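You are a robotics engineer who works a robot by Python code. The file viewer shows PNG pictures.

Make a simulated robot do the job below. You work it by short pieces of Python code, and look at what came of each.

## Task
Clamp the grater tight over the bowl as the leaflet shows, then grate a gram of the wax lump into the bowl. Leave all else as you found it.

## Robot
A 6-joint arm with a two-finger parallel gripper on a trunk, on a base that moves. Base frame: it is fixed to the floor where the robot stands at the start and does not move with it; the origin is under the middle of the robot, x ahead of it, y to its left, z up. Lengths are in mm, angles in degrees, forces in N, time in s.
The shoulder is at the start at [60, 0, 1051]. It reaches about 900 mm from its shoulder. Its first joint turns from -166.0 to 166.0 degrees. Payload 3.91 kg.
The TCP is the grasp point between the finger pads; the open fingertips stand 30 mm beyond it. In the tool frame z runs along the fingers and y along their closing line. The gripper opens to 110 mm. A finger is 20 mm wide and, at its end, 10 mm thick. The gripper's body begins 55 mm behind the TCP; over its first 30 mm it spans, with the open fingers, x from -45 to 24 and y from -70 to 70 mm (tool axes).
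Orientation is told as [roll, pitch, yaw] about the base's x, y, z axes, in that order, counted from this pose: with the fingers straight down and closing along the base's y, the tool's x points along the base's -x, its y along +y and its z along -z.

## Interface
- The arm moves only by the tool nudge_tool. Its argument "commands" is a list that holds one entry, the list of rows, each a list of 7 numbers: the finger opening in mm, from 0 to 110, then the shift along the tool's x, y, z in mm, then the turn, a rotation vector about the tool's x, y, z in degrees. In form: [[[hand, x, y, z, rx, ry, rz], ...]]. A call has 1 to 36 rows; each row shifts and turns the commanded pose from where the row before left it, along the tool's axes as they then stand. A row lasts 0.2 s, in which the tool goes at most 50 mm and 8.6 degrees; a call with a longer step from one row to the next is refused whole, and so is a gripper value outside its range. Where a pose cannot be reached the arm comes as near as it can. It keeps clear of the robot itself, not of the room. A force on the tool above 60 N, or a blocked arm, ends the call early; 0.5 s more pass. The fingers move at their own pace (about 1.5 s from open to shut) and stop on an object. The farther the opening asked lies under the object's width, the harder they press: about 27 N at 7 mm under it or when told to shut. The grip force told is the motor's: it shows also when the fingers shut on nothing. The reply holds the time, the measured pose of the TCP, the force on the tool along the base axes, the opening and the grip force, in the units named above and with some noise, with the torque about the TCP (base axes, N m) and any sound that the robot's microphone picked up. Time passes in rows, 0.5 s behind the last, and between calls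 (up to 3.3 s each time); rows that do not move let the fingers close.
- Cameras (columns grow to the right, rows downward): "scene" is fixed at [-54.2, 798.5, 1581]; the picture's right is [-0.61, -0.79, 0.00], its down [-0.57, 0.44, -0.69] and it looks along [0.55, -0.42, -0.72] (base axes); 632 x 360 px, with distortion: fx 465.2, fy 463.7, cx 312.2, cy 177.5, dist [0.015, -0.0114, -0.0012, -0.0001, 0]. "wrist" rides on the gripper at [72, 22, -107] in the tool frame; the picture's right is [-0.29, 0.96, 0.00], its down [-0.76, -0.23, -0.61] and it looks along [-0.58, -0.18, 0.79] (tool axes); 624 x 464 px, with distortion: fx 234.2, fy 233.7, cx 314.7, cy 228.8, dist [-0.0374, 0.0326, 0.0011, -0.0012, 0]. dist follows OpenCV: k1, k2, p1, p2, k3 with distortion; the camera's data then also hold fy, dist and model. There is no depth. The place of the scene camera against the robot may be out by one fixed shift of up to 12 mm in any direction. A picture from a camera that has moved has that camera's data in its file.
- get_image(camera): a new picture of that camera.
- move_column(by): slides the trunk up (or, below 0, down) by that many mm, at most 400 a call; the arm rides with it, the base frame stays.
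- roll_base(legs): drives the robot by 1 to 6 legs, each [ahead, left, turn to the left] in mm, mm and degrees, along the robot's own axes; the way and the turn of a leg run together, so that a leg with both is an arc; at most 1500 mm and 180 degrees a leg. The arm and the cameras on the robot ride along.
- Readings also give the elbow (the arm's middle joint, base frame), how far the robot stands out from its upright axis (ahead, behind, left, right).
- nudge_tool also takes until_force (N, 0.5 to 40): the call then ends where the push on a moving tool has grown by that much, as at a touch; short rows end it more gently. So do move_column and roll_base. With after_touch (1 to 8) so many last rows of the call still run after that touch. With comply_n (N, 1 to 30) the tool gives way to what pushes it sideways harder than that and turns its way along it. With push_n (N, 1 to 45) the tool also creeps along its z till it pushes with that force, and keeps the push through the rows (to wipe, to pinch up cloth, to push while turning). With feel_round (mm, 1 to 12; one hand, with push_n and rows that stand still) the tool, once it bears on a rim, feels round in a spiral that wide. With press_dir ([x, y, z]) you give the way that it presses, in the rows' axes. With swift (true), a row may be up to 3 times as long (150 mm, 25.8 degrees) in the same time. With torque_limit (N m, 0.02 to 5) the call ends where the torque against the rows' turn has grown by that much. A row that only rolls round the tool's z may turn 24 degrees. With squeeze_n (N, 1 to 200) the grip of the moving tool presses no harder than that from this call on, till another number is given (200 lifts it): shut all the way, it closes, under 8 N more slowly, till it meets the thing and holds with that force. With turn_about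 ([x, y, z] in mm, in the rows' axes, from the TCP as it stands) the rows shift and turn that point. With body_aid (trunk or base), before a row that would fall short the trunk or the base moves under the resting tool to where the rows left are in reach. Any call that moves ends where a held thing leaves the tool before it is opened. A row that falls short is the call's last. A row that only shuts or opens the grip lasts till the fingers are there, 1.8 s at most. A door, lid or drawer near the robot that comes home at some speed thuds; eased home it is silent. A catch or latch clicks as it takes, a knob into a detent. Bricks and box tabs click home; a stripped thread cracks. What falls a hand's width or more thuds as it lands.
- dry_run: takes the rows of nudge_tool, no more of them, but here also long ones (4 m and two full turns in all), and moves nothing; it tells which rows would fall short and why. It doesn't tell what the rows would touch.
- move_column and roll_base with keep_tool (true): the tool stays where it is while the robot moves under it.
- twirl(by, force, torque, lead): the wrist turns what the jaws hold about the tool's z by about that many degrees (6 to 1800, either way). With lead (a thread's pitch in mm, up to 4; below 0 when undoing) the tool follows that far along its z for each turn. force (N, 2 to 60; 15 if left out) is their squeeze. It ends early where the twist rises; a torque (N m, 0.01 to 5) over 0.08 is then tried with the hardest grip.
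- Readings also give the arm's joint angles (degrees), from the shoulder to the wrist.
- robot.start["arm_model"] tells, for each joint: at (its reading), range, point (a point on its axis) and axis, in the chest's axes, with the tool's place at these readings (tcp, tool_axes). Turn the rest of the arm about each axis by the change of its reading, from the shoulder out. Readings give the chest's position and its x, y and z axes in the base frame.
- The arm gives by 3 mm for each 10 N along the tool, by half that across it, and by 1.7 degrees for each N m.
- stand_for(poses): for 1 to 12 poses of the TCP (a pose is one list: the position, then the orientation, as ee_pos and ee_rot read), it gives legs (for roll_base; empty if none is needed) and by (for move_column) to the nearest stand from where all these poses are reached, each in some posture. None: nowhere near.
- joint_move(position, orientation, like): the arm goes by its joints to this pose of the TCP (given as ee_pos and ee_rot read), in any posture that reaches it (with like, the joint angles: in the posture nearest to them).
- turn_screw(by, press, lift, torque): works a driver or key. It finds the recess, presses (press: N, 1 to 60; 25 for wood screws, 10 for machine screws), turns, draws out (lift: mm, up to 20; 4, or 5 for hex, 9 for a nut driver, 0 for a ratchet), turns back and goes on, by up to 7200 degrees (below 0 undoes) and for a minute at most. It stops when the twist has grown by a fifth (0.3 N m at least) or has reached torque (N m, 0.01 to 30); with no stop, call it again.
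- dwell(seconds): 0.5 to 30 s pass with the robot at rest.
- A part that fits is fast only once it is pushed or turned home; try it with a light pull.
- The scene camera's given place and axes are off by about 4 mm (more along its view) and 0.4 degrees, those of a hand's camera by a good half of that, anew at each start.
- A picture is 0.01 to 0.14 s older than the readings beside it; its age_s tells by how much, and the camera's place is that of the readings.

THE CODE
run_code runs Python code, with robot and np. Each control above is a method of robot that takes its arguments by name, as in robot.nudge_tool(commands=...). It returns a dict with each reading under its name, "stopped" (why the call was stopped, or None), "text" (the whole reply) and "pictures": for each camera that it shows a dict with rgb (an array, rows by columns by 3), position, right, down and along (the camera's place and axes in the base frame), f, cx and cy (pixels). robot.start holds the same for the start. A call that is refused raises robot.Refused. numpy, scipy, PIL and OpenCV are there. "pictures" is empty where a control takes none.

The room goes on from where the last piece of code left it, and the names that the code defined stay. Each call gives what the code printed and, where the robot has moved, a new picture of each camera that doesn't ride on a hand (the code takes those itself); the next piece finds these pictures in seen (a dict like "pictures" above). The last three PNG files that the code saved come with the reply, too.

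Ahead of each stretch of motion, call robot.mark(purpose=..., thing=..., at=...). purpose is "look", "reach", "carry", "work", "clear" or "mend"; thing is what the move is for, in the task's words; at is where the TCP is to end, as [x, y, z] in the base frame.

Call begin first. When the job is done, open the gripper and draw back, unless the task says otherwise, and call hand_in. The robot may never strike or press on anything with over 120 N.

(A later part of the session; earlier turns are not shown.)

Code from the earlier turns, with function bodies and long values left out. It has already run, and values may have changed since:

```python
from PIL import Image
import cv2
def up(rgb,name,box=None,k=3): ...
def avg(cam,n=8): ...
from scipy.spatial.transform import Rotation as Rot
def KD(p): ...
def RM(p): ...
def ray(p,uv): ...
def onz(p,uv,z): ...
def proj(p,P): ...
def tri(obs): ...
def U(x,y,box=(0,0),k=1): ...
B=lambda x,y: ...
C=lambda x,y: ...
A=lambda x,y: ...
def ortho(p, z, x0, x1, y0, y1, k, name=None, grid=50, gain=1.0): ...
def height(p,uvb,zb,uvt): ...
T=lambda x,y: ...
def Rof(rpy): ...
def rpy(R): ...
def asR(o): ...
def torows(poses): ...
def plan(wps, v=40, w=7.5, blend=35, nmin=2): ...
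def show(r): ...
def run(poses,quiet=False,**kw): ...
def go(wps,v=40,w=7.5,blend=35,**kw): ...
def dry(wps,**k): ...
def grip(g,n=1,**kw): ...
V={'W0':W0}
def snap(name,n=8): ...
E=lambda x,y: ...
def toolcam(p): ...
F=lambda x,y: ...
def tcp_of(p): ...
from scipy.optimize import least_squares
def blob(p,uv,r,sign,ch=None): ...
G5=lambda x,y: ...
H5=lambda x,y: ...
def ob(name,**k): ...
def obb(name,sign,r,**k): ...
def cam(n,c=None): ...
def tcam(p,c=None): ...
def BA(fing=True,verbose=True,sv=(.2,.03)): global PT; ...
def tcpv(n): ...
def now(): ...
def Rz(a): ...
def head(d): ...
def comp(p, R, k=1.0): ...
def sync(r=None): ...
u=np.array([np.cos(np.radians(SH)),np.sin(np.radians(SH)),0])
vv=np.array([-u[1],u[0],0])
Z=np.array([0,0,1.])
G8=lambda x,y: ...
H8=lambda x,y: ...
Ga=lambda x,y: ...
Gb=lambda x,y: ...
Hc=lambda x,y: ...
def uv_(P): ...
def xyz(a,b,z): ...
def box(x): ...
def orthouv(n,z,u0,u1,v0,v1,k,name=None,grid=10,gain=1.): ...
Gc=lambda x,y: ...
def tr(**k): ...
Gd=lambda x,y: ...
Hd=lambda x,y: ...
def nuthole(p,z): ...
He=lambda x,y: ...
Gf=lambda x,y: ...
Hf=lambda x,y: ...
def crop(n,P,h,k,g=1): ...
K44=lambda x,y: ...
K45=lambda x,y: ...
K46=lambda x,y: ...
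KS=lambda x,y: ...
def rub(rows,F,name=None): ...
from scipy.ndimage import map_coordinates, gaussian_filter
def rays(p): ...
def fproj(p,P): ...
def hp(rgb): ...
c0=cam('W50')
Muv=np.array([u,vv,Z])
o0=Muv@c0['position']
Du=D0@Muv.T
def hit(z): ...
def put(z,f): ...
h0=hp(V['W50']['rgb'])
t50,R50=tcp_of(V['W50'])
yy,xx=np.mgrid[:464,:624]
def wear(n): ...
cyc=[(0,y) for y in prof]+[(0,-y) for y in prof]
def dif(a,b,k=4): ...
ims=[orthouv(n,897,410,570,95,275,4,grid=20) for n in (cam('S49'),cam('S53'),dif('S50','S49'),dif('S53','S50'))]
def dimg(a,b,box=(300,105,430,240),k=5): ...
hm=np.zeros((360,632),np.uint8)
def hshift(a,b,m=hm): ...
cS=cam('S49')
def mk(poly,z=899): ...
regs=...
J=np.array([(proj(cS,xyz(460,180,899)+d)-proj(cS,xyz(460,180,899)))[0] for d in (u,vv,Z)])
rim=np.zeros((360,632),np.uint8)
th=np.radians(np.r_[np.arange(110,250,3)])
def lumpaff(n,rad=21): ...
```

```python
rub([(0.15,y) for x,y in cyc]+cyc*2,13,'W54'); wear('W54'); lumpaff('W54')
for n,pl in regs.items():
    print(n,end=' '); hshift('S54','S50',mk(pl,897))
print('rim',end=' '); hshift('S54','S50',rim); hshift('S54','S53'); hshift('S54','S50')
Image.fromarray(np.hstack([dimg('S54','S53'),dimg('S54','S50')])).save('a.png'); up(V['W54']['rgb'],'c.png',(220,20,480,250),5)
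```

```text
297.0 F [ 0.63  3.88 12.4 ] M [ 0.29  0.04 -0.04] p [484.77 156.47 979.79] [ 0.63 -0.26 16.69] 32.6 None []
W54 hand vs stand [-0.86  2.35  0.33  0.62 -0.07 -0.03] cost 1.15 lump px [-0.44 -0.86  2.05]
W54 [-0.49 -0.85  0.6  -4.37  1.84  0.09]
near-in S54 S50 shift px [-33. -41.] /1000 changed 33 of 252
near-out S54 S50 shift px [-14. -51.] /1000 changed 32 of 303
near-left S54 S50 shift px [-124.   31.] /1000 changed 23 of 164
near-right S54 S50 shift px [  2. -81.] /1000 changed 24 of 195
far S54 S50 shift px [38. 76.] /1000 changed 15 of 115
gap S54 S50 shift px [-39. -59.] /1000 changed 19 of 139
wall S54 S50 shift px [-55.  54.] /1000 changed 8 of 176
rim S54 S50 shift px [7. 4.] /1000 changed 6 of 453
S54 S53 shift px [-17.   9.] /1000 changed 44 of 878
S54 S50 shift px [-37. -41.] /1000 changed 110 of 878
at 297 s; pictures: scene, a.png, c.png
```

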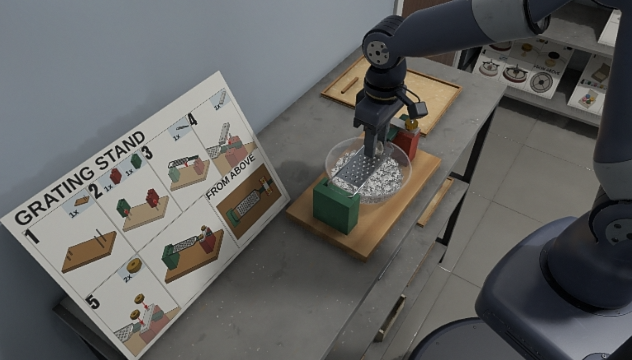

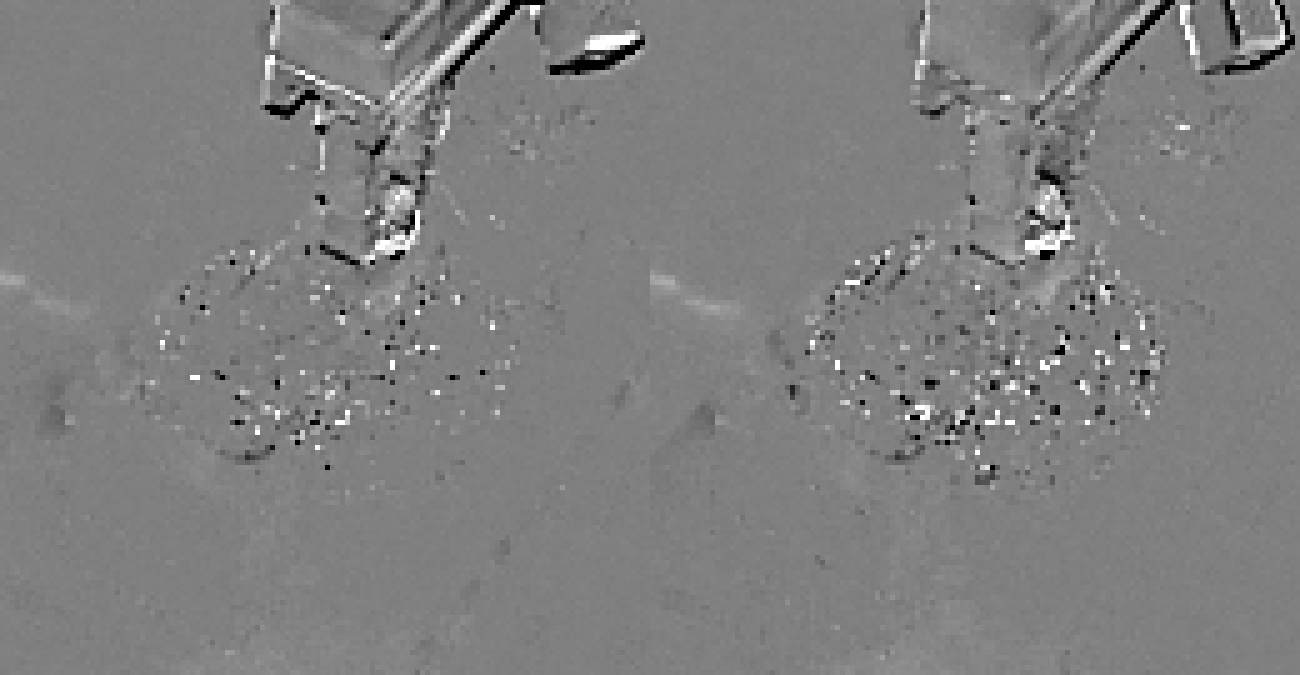

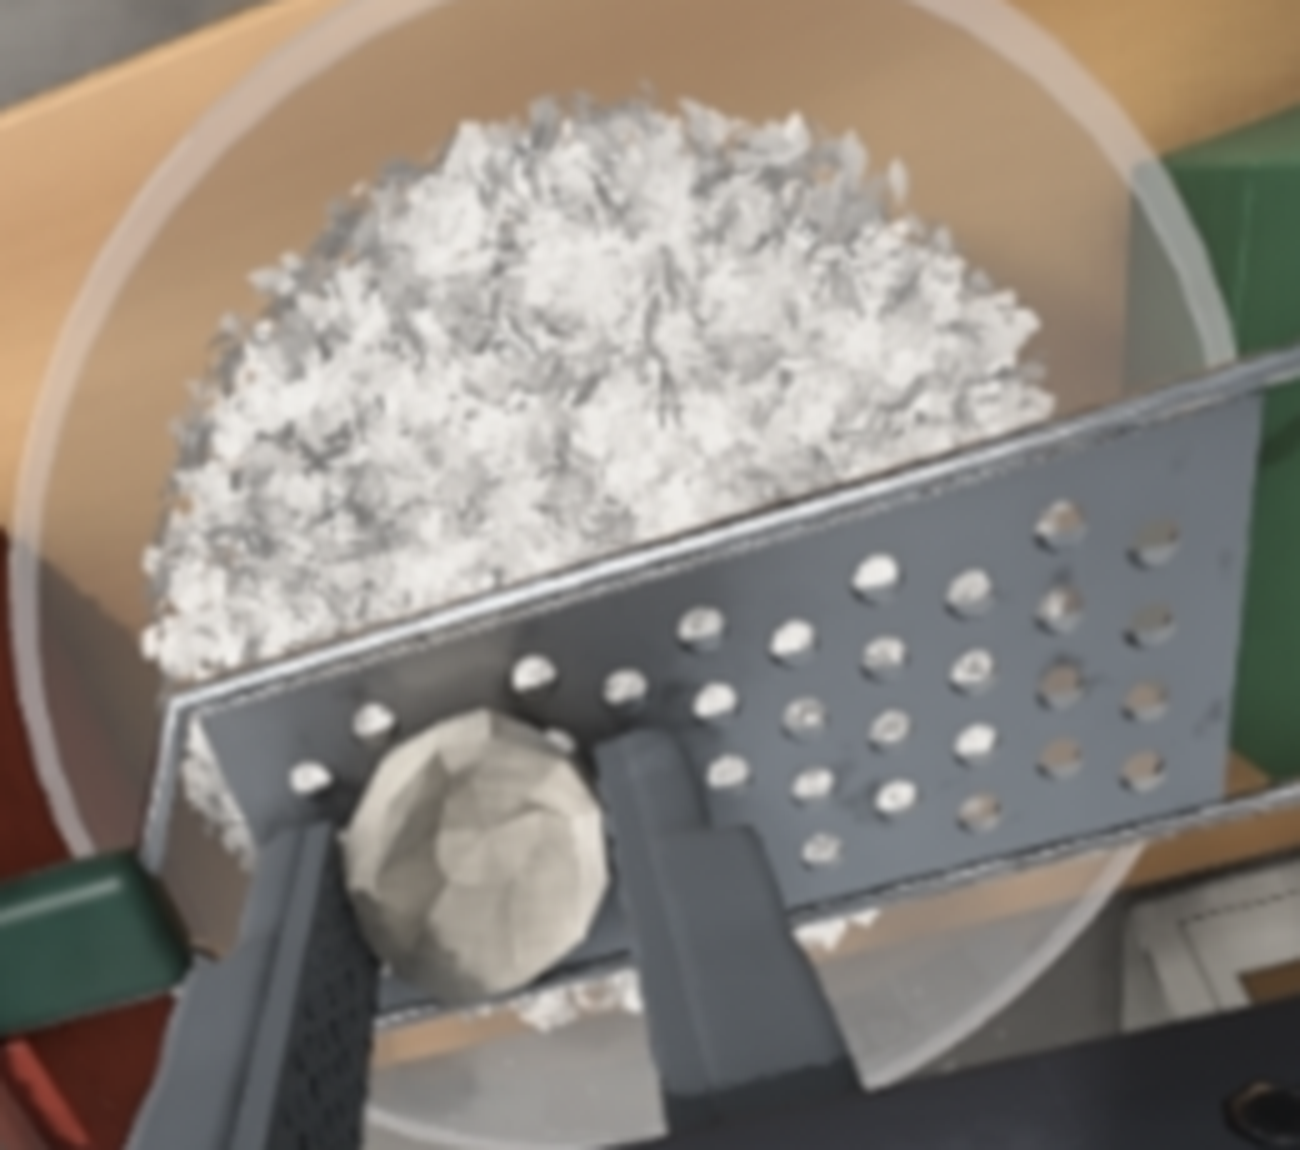

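```python
def camx(x):
    q=dict(c0); Rr=Rot.from_rotvec(x[3:]@Muv,degrees=True).as_matrix()@R50; tt=t50+R50@[0,0,38]+x[:3]@Muv-Rr@[0,0,38]
    tcm=tcam(c0); q['position']=tt+Rr@tcm['position']; q['right'],q['down'],q['along']=RM(tcm)@Rr.T; return q
XS={n:wear(n)[0] for n in ('W49','W52','W53','W54')}
# heap depth by plane sweep against W51 and W43
hs={n:hp(V[n]['rgb']) for n in ('W51','W43')}; zs=np.arange(880,930,1.); cost=[]
for z in zs:
    P=hit(z).reshape(-1,3)@Muv; c_=0
    for n in hs:
        q=fproj(cam(n),P); c_=c_+gaussian_filter((map_coordinates(hs[n],[q[:,1],q[:,0]],order=1).reshape(464,624)-h0)**2,5)
    cost.append(c_)
zh=cv2.medianBlur((zs[np.argmin(cost,0)]-800).astype(np.uint8),15)+800.; Ph=o0+Du*((zh-o0[2])/Du[...,2])[...,None]
mh=(np.hypot(Ph[...,0]-485.5,Ph[...,1]-178.3)<70)&(hit(940)[...,0]<452)
for rr in range(25,70,8): k=mh&(abs(np.hypot(Ph[...,0]-485.5,Ph[...,1]-178.3)-rr)<4); print(rr,np.median(zh[k]))
for n,x in XS.items():
    h1=hp(V[n]['rgb']); q=camx(x); Pc=Ph[mh]-[485.5,178.3,900]
    def res(y):
        c=fproj(q,(Pc@Rz(y[3]).T+y[:3]+[485.5,178.3,900])@Muv); return map_coordinates(h1,[c[:,1],c[:,0]],order=3)-h0[mh]
    s=least_squares(res,np.zeros(4)+.01,loss='soft_l1',f_scale=.01); print(n,'heap du,dv,dz,rot',s.x,s.cost)
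ims=[]
for n in ('W50','W53','W54'):
    q=camx(XS.get(n,np.zeros(6))); q['rgb']=V[n]['rgb']; ims.append(orthouv(q,939.5,440,525,105,265,6,grid=0))
Image.fromarray(np.vstack(ims)).save('a.png')
```

```text
W49 hand vs stand [ 0.62  1.3  13.45  0.03  0.07 -0.02] cost 2.56 lump px [-0.01  0.01 -0.05]
W52 hand vs stand [ 0.28  0.9   0.42  0.32  0.03 -0.02] cost 0.81 lump px [ 0.18 -0.3   0.33]
W53 hand vs stand [-0.05  0.87  1.17  0.44  0.08 -0.03] cost 0.91 lump px [ 0.12 -0.82  1.35]
W54 hand vs stand [-0.86  2.35  0.33  0.62 -0.07 -0.03] cost 1.15 lump px [-0.44 -0.86  2.05]
25 890.0
33 891.0
41 892.0
49 892.0
57 892.0
65 892.0
W49 heap du,dv,dz,rot [ 0.04  0.01 -0.45  0.  ] 0.5811766948481266
W52 heap du,dv,dz,rot [-0.   -0.   -0.02  0.01] 0.43316929101894314
W53 heap du,dv,dz,rot [ 0.   -0.01  0.02  0.02] 0.5389003614865149
W54 heap du,dv,dz,rot [-0.   -0.05  0.11 -0.  ] 0.5103443232071233
at 297 s; pictures: a.png
```

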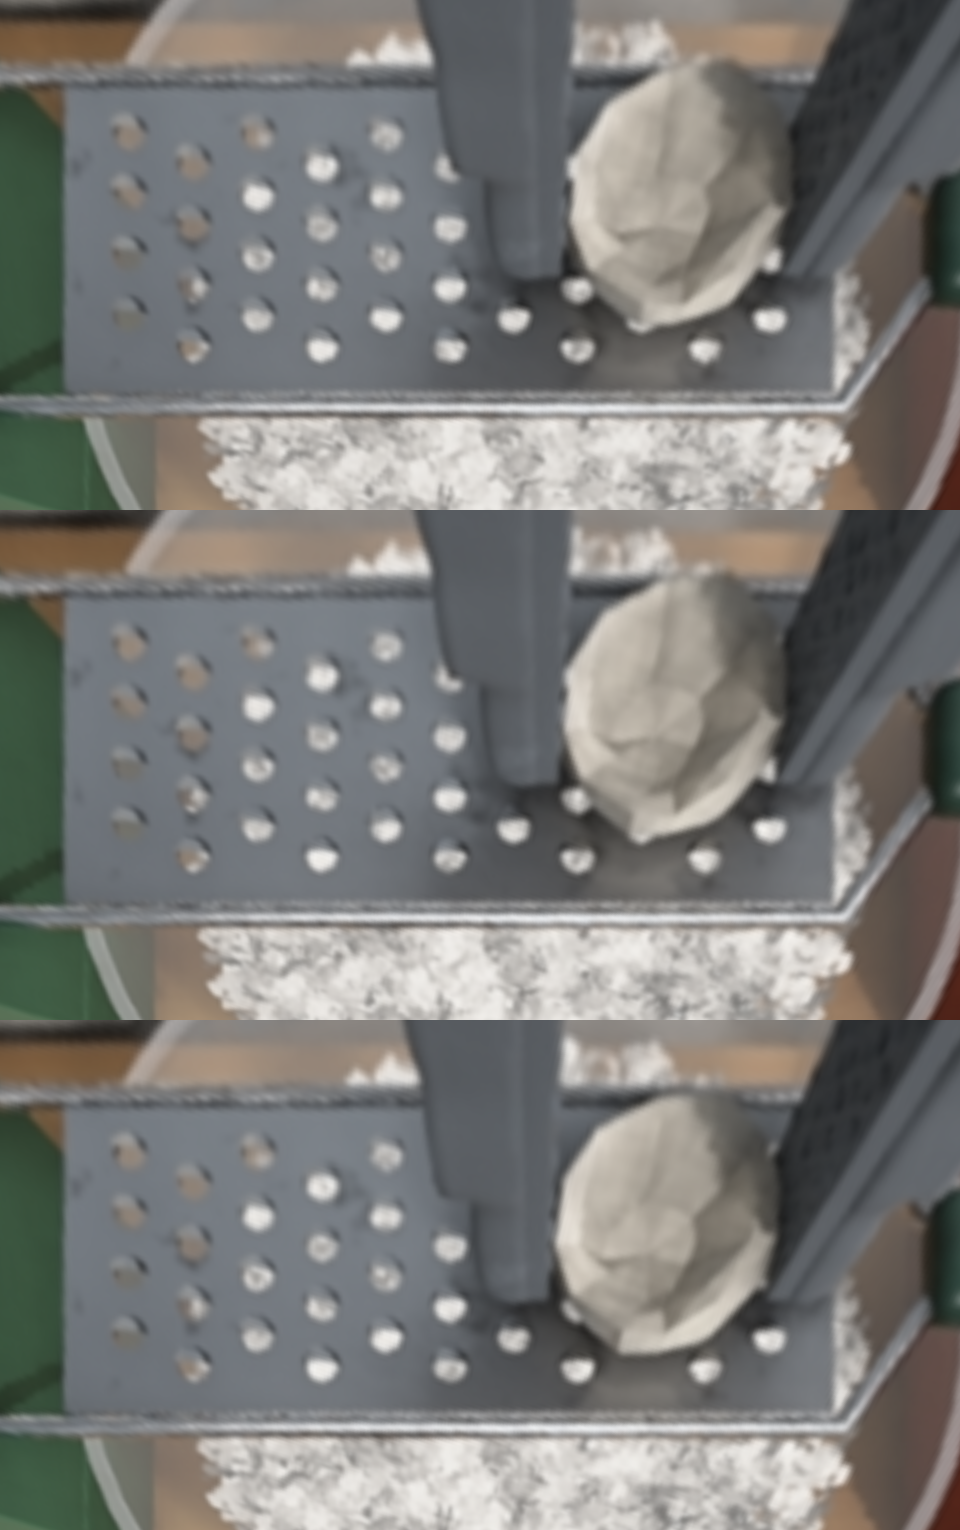

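```python
V['S54']=avg('scene',30)
ref=(V['S49']['rgb']*16+V['S50']['rgb']*12)/28
def q_(rgb): q=cam('S54'); q['rgb']=rgb; return q
d=V['S54']['rgb']-ref
ims=[orthouv(q_(x),892,410,570,95,275,4,grid=20) for x in (ref*1.3,V['S54']['rgb']*1.3,np.dstack([abs(d.mean(2))*8]*3),np.dstack([128+25*gaussian_filter(d[...,0]-d[...,2],.7)]*3))]
Image.fromarray(np.vstack([np.hstack(ims[:2]),np.hstack(ims[2:])])).save('a.png')
Image.fromarray(np.hstack([np.array(Image.fromarray(np.clip(x*1.3,0,255).astype(np.uint8)).crop((335,150,400,205)).resize((715,605),Image.NEAREST)) for x in (ref,V['S54']['rgb'])])).save('b.png')
```

```text
at 297 s; pictures: a.png, b.png
```

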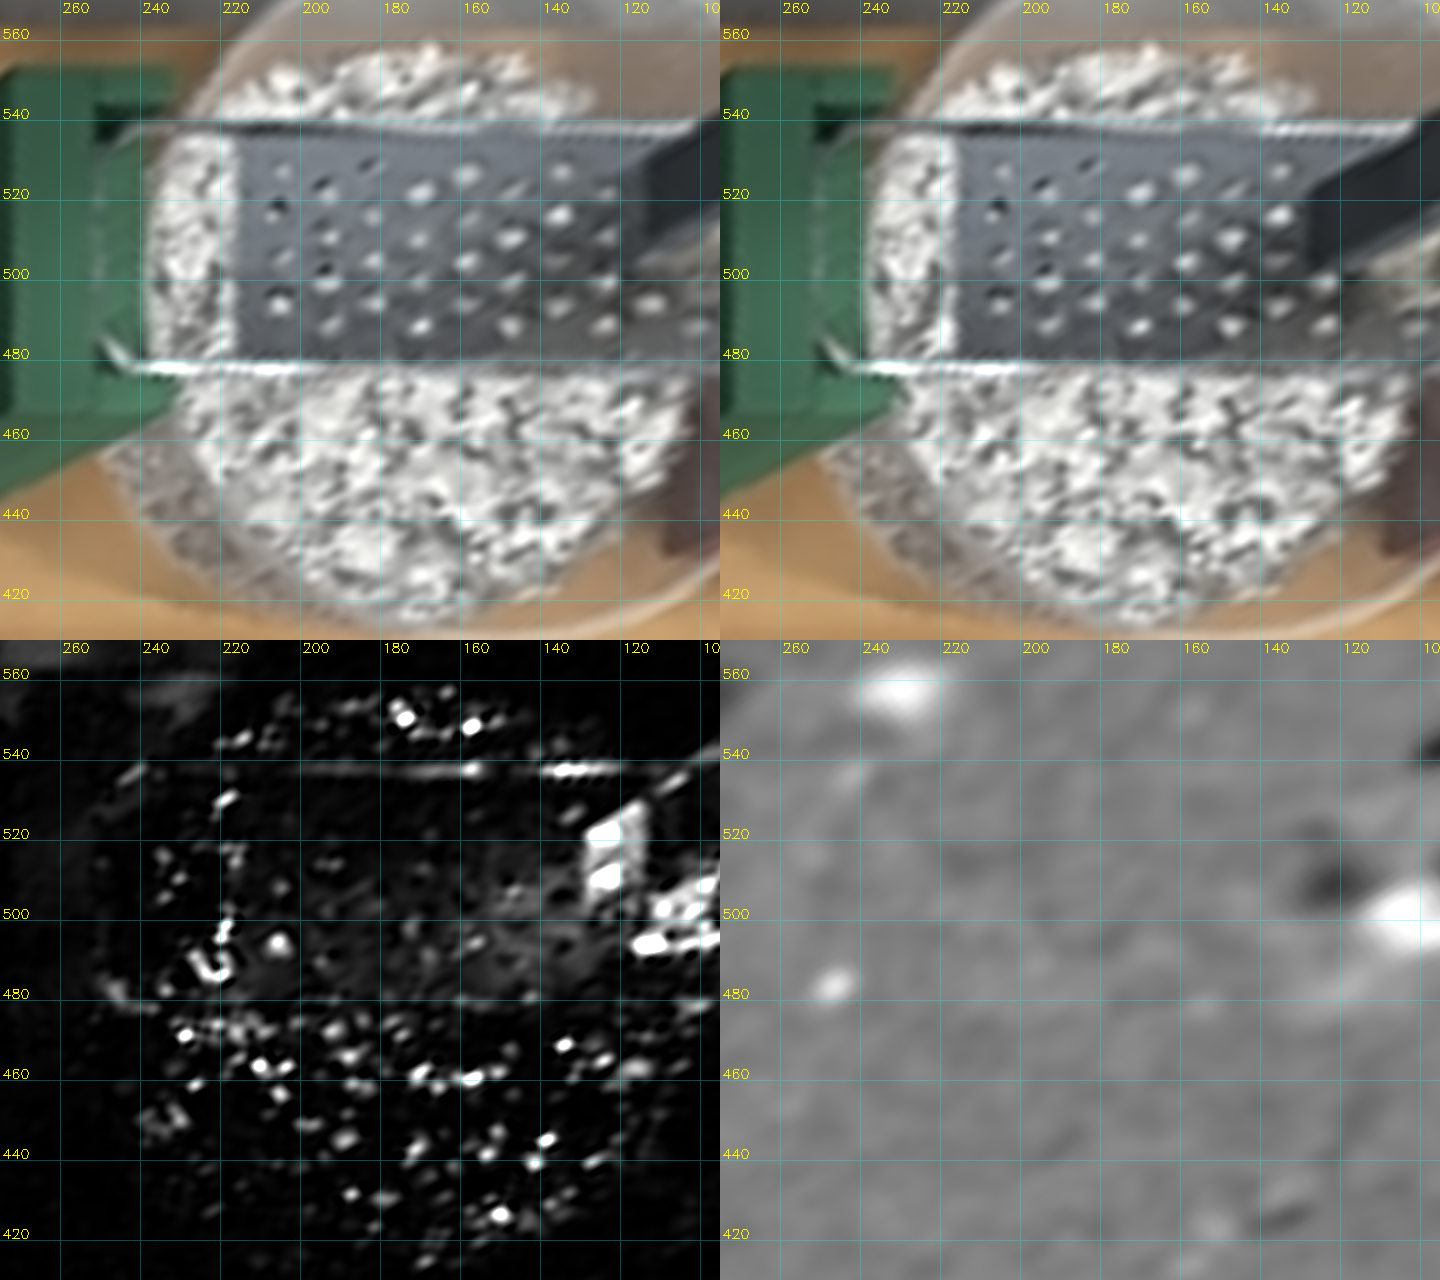

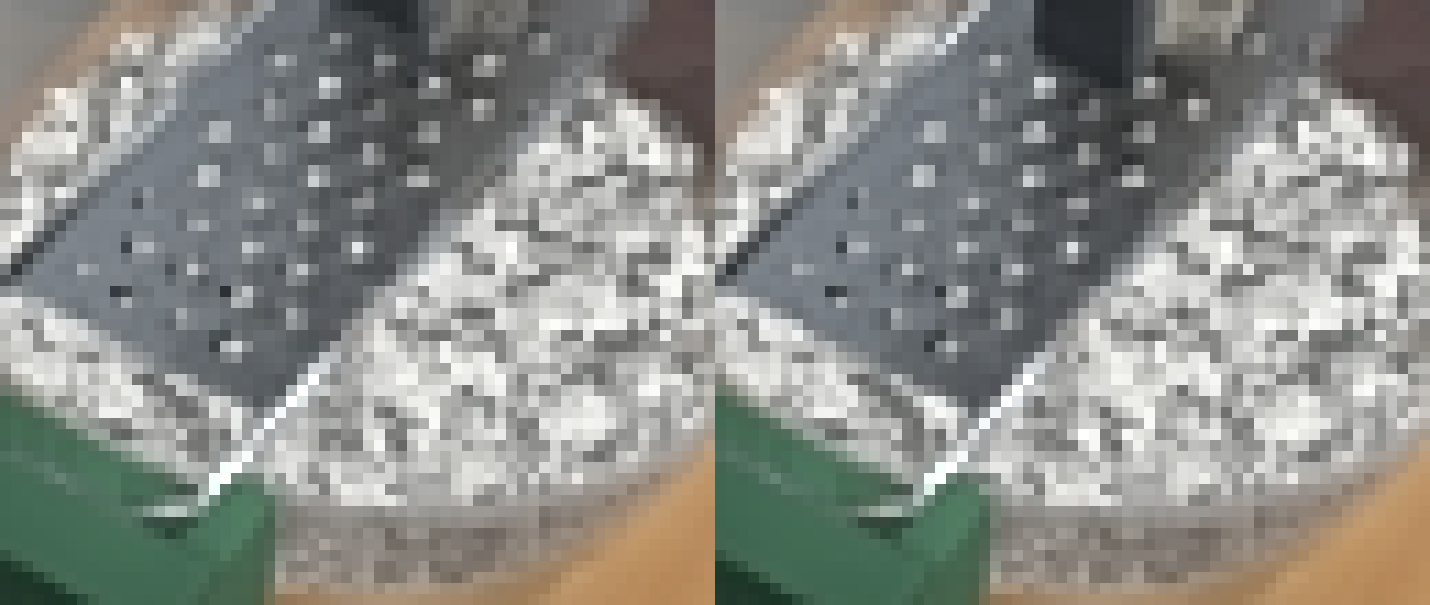

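```python
def mag(a,b,k=14):
    d=(V[a]['rgb']-V[b]['rgb']).mean(2); return orthouv(q_(np.dstack([np.clip(d,0,None)*k,abs(d)*k*.6,np.clip(-d,0,None)*k])),892,410,570,95,275,4,grid=20)
ims=[mag('S52','S50'),mag('S53','S52'),mag('S54','S53'),mag('S54','S50')]
Image.fromarray(np.vstack([np.hstack(ims[:2]),np.hstack(ims[2:])])).save('a.png')
ims=[]
for n in ('W50','W52','W53','W54'):
    q=camx(XS.get(n,np.zeros(6))); q['rgb']=V[n]['rgb']; ims.append(orthouv(q,891,410,480,100,260,4.5,grid=0).astype(float))
Image.fromarray(np.clip(np.vstack([np.hstack([ims[i],128+6*(ims[i]-ims[0])]) for i in range(4)]),0,255).astype(np.uint8)).save('b.png')
```

```text
at 297 s; pictures: a.png, b.png
```

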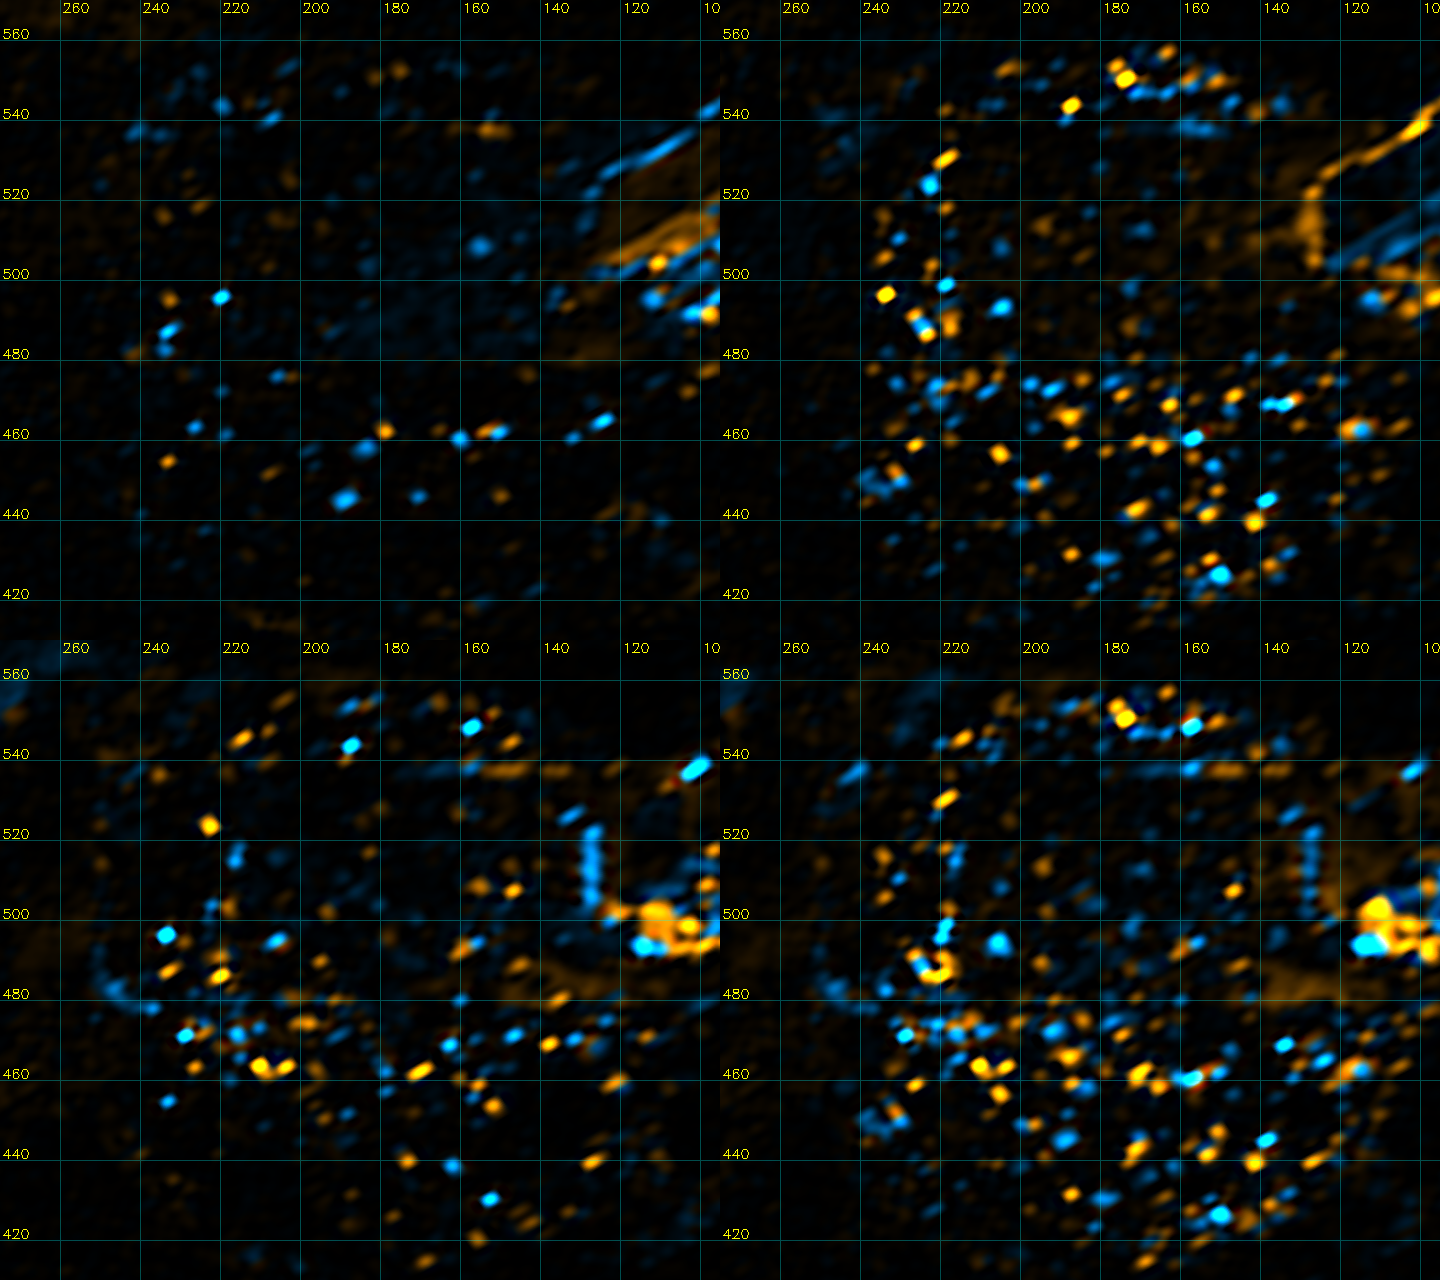

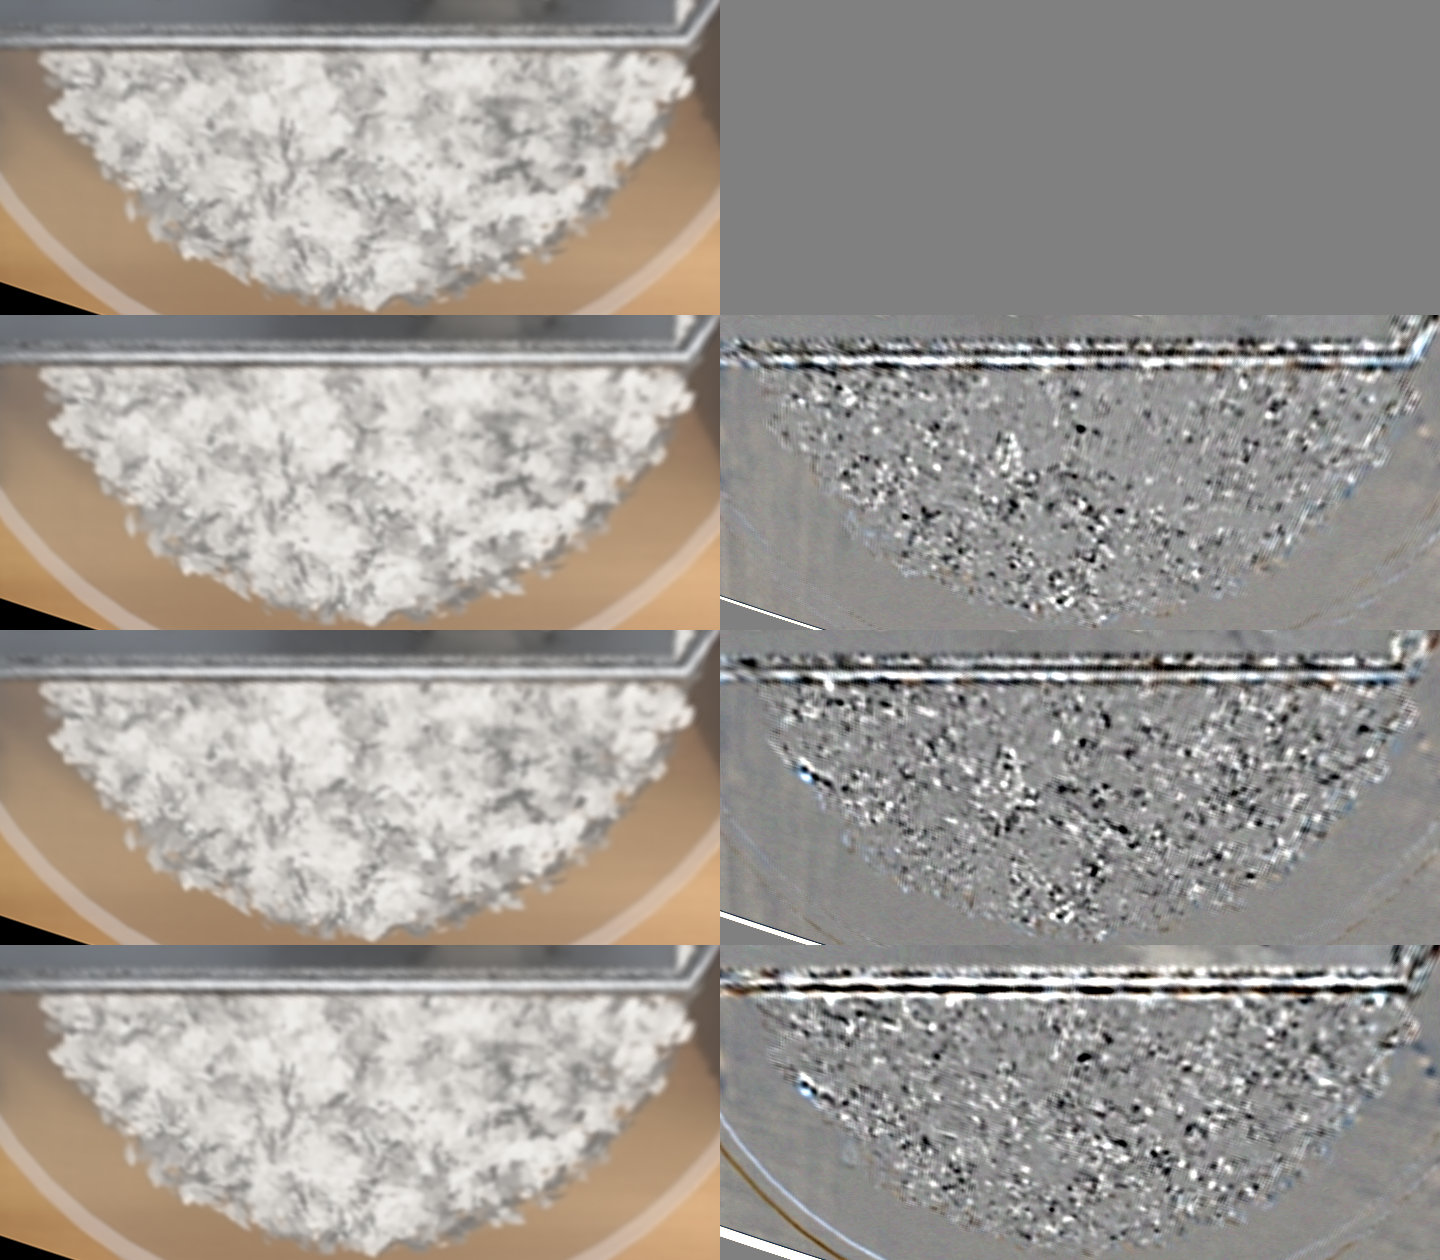

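```python
ims=[]
for n in ('W49','W50','W52','W53','W54'):
    q=camx(XS.get(n,np.zeros(6))); q['rgb']=(V[n]['rgb']-110)*2; ims.append(orthouv(q,891,432,472,195,255,11,grid=0).astype(float))
ims.append(128+3*((ims[3]+ims[4])/2-(ims[1]+ims[2])/2))
Image.fromarray(np.clip(np.vstack([np.hstack([ims[i],ims[i+3]]) for i in range(3)]),0,255).astype(np.uint8)).save('a.png')
ims=[]
for n in ('W49','W50','W52','W53','W54'):
    q=camx(XS.get(n,np.zeros(6))); q['rgb']=V[n]['rgb']; ims.append(gaussian_filter(orthouv(q,891,405,570,95,265,8,grid=0).astype(float),(4,4,0)))
Image.fromarray(np.clip(128+8*((ims[3]+ims[4])/2-(ims[1]+ims[2])/2),0,255).astype(np.uint8)).save('b.png')
```

```text
at 297 s; pictures: a.png, b.png
```

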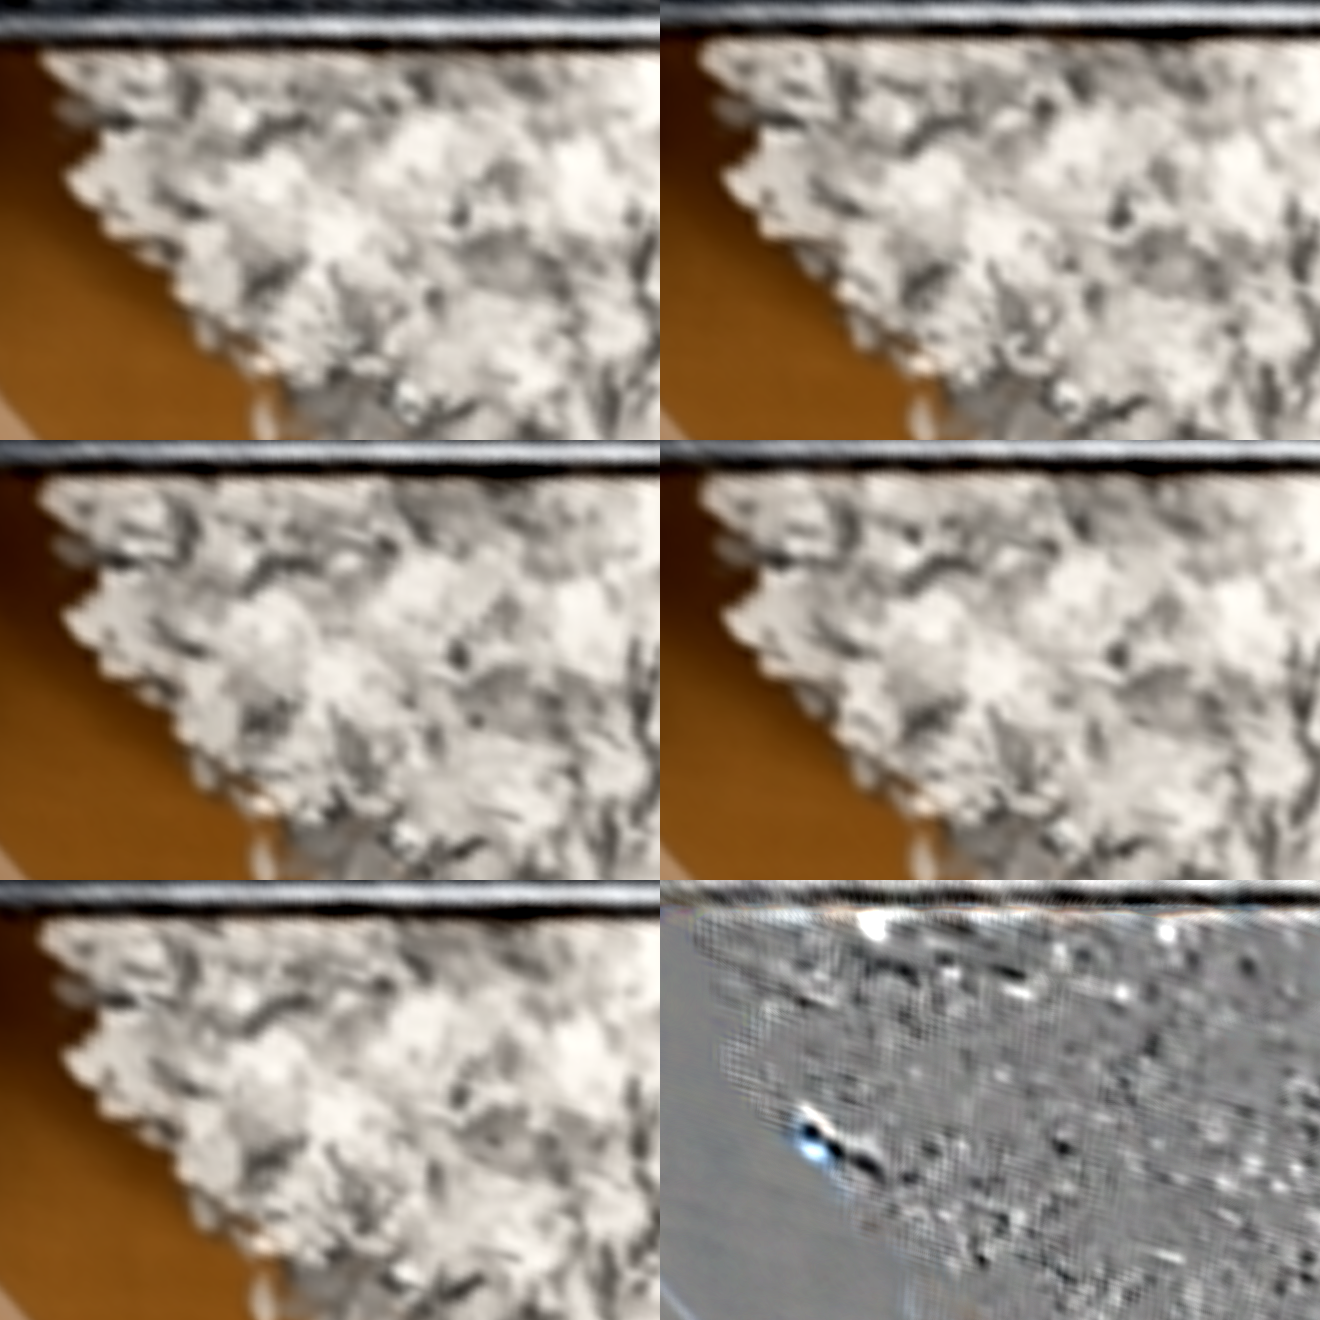

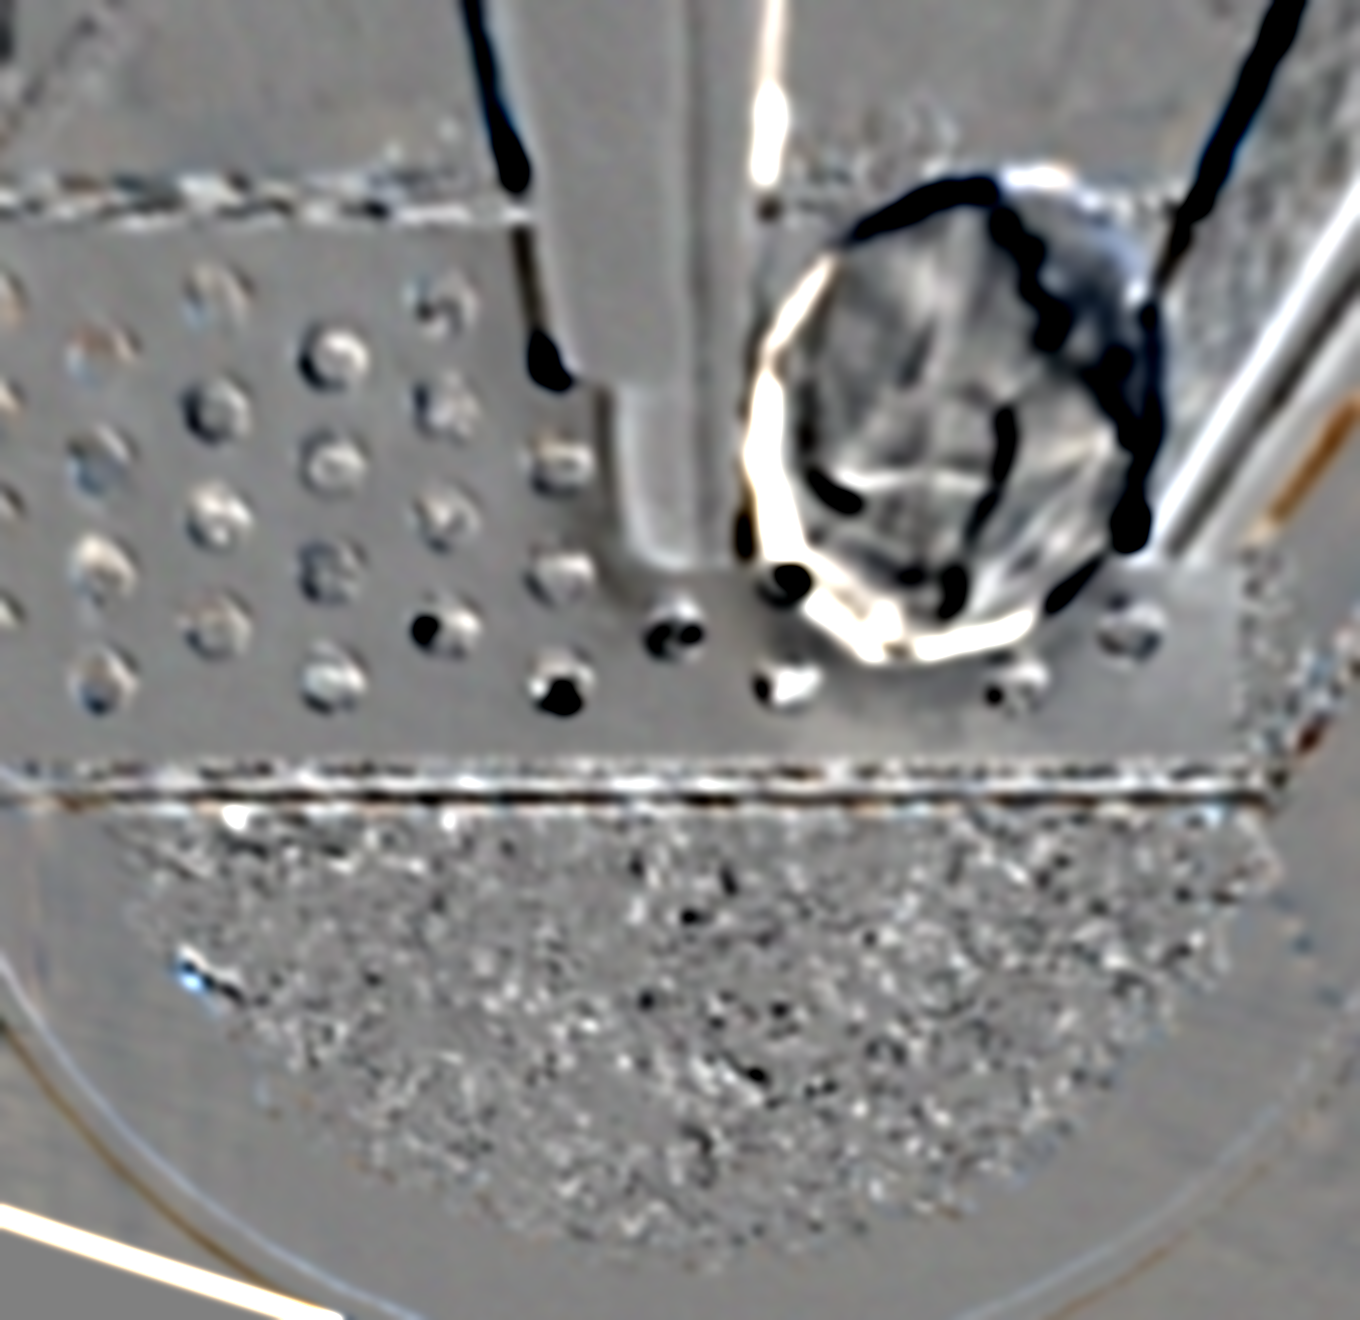

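```python
UU,VV=np.meshgrid(np.arange(570,405,-.5),np.arange(265,95,-.5),indexing='ij')
def samp(q,g,z):
    P=np.c_[UU.ravel(),VV.ravel(),np.full(UU.size,z)]@Muv; c=fproj(q,P); return map_coordinates(g,[c[:,1],c[:,0]],order=3).reshape(UU.shape)
def wq(n): return camx(XS.get(n,np.zeros(6)))
def risetab(ref,qn,gn,valid,ub,vb):
    A_=ref; B_=samp(qn,gn,891.5); G=(samp(qn,gn,892)-samp(qn,gn,891))
    print('v  ',vb)
    for a0,a1 in ub:
        row=[]
        for b0,b1 in zip(vb[:-1],vb[1:]):
            k=valid&(UU>=a0)&(UU<a1)&(VV>=b0)&(VV<b1); row.append(((A_-B_)*G)[k].sum()/(G*G)[k].sum() if k.sum()>150 else np.nan)
        k=valid&(UU>=a0)&(UU<a1); print(a0,a1,np.array(row),round(((A_-B_)*G)[k].sum()/(G*G)[k].sum(),2))
inb=np.hypot(UU-485.5,VV-178.3)<68
refW=(samp(wq('W50'),hp(V['W50']['rgb']),891.5)+samp(wq('W52'),hp(V['W52']['rgb']),891.5))/2
refS=samp(cS,hp(V['S50']['rgb']),891.5)
def rises(n):
    print(n); risetab(refW,wq('W'+n),hp(V['W'+n]['rgb']),inb&(UU<466),[(458,466),(450,458),(438,450),(418,438)],[115,140,165,190,215,245])
    print('scene'); risetab(refS,cS,hp(V['S'+n]['rgb']),inb&((UU<475)|(UU>482)&(UU<534)&(VV>218)&(VV<237)),[(505,534),(482,505),(465,475),(452,465),(418,452)],[115,140,165,190,215,245])
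rises('53'); rises('54')
```

```text
53
v   [115, 140, 165, 190, 215, 245]
458 466 [ 0.09 -0.08  0.09  0.05 -0.06] -0.01
450 458 [ 0.15 -0.44 -0.08  0.01  0.02] -0.06
438 450 [ 0.04 -0.    0.03 -0.17  0.01] -0.01
418 438 [-0.14  0.49  0.19 -0.21  0.18] 0.07
scene
v   [115, 140, 165, 190, 215, 245]
505 534 [  nan   nan   nan   nan -0.04] -0.04
482 505 [ nan  nan  nan  nan 0.16] 0.16
465 475 [ 0.19  0.03  0.31  0.22 -0.11] 0.13
452 465 [ 0.01  0.37  0.01  0.06 -0.1 ] 0.1
418 452 [ 0.45  0.21 -0.04 -0.07 -0.2 ] 0.11
54
v   [115, 140, 165, 190, 215, 245]
458 466 [ 0.1   0.07  0.18  0.15 -0.01] 0.05
450 458 [0.41 0.2  0.52 0.26 0.11] 0.3
438 450 [ 0.    0.37 -0.12 -0.08  0.09] 0.08
418 438 [-0.19  0.38  0.6  -0.22  0.2 ] 0.1
scene
v   [115, 140, 165, 190, 215, 245]
505 534 [  nan   nan   nan   nan -0.15] -0.15
482 505 [  nan   nan   nan   nan -0.03] -0.03
465 475 [ 0.03 -0.06  0.27  0.22  0.19] 0.11
452 465 [-0.05  0.29 -0.26  0.02 -0.29] -0.03
418 452 [ 0.5   0.32 -0.04 -0.04 -0.2 ] 0.16
at 297 s; pictures: none, as the robot has not moved
```

```python
rub([(-0.12,y) for x,y in cyc]+cyc*2,13,'W55'); XS['W55']=wear('W55')[0]; lumpaff('W55'); rises('55')
hshift('S55','S54'); hshift('S55','S53'); hshift('S55','S50')
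Image.fromarray(np.hstack([mag('S55','S54'),mag('S55','S50')])).save('a.png')
Image.fromarray(np.hstack([np.array(Image.fromarray(np.clip(V[n]['rgb']*1.6,0,255).astype(np.uint8)).crop((358,125,393,170)).resize((350,450),Image.LANCZOS)) for n in ('S50','S53','S54','S55')])).save('b.png')
Image.fromarray(np.hstack([ortho(tcam(V[w_]),20,-25,28,-19,19,10,None,5,1.1) for w_ in ('W50','W53','W54','W55')])).save('c.png')
```

```text
303.5 F [-0.18  3.6  12.  ] M [ 0.18  0.02 -0.02] p [487.25 156.56 978.48] [ 0.35 -0.09 16.68] 33.2 None []
W55 hand vs stand [ 0.46  1.76 -0.46  0.41 -0.03  0.02] cost 0.9 lump px [-0.8  -0.63  2.5 ]
W55 [-0.85 -0.56  0.95 -4.6   2.44 -0.16]
55
v   [115, 140, 165, 190, 215, 245]
458 466 [ 0.04 -0.01 -0.49 -0.05 -0.07] -0.08
450 458 [ 0.22 -0.01 -0.19 -0.1  -0.08] 0.02
438 450 [ 0.1   0.16 -0.39 -0.35 -0.18] -0.09
418 438 [-0.14  0.48 -0.26 -0.61  0.37] -0.11
scene
v   [115, 140, 165, 190, 215, 245]
505 534 [nan nan nan nan -0.] -0.0
482 505 [ nan  nan  nan  nan 0.37] 0.37
465 475 [0.13 0.07 1.16 0.13 0.17] 0.32
452 465 [-0.18  0.29 -0.15  0.04 -0.24] -0.02
418 452 [ 0.33  0.12  0.01 -0.03 -0.25] 0.07
S55 S54 shift px [ 15. -17.] /1000 changed 86 of 878
S55 S53 shift px [-4. -8.] /1000 changed 92 of 878
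S55 S50 shift px [-25. -55.] /1000 changed 170 of 878
at 303 s; pictures: scene, a.png, b.png, c.png
```

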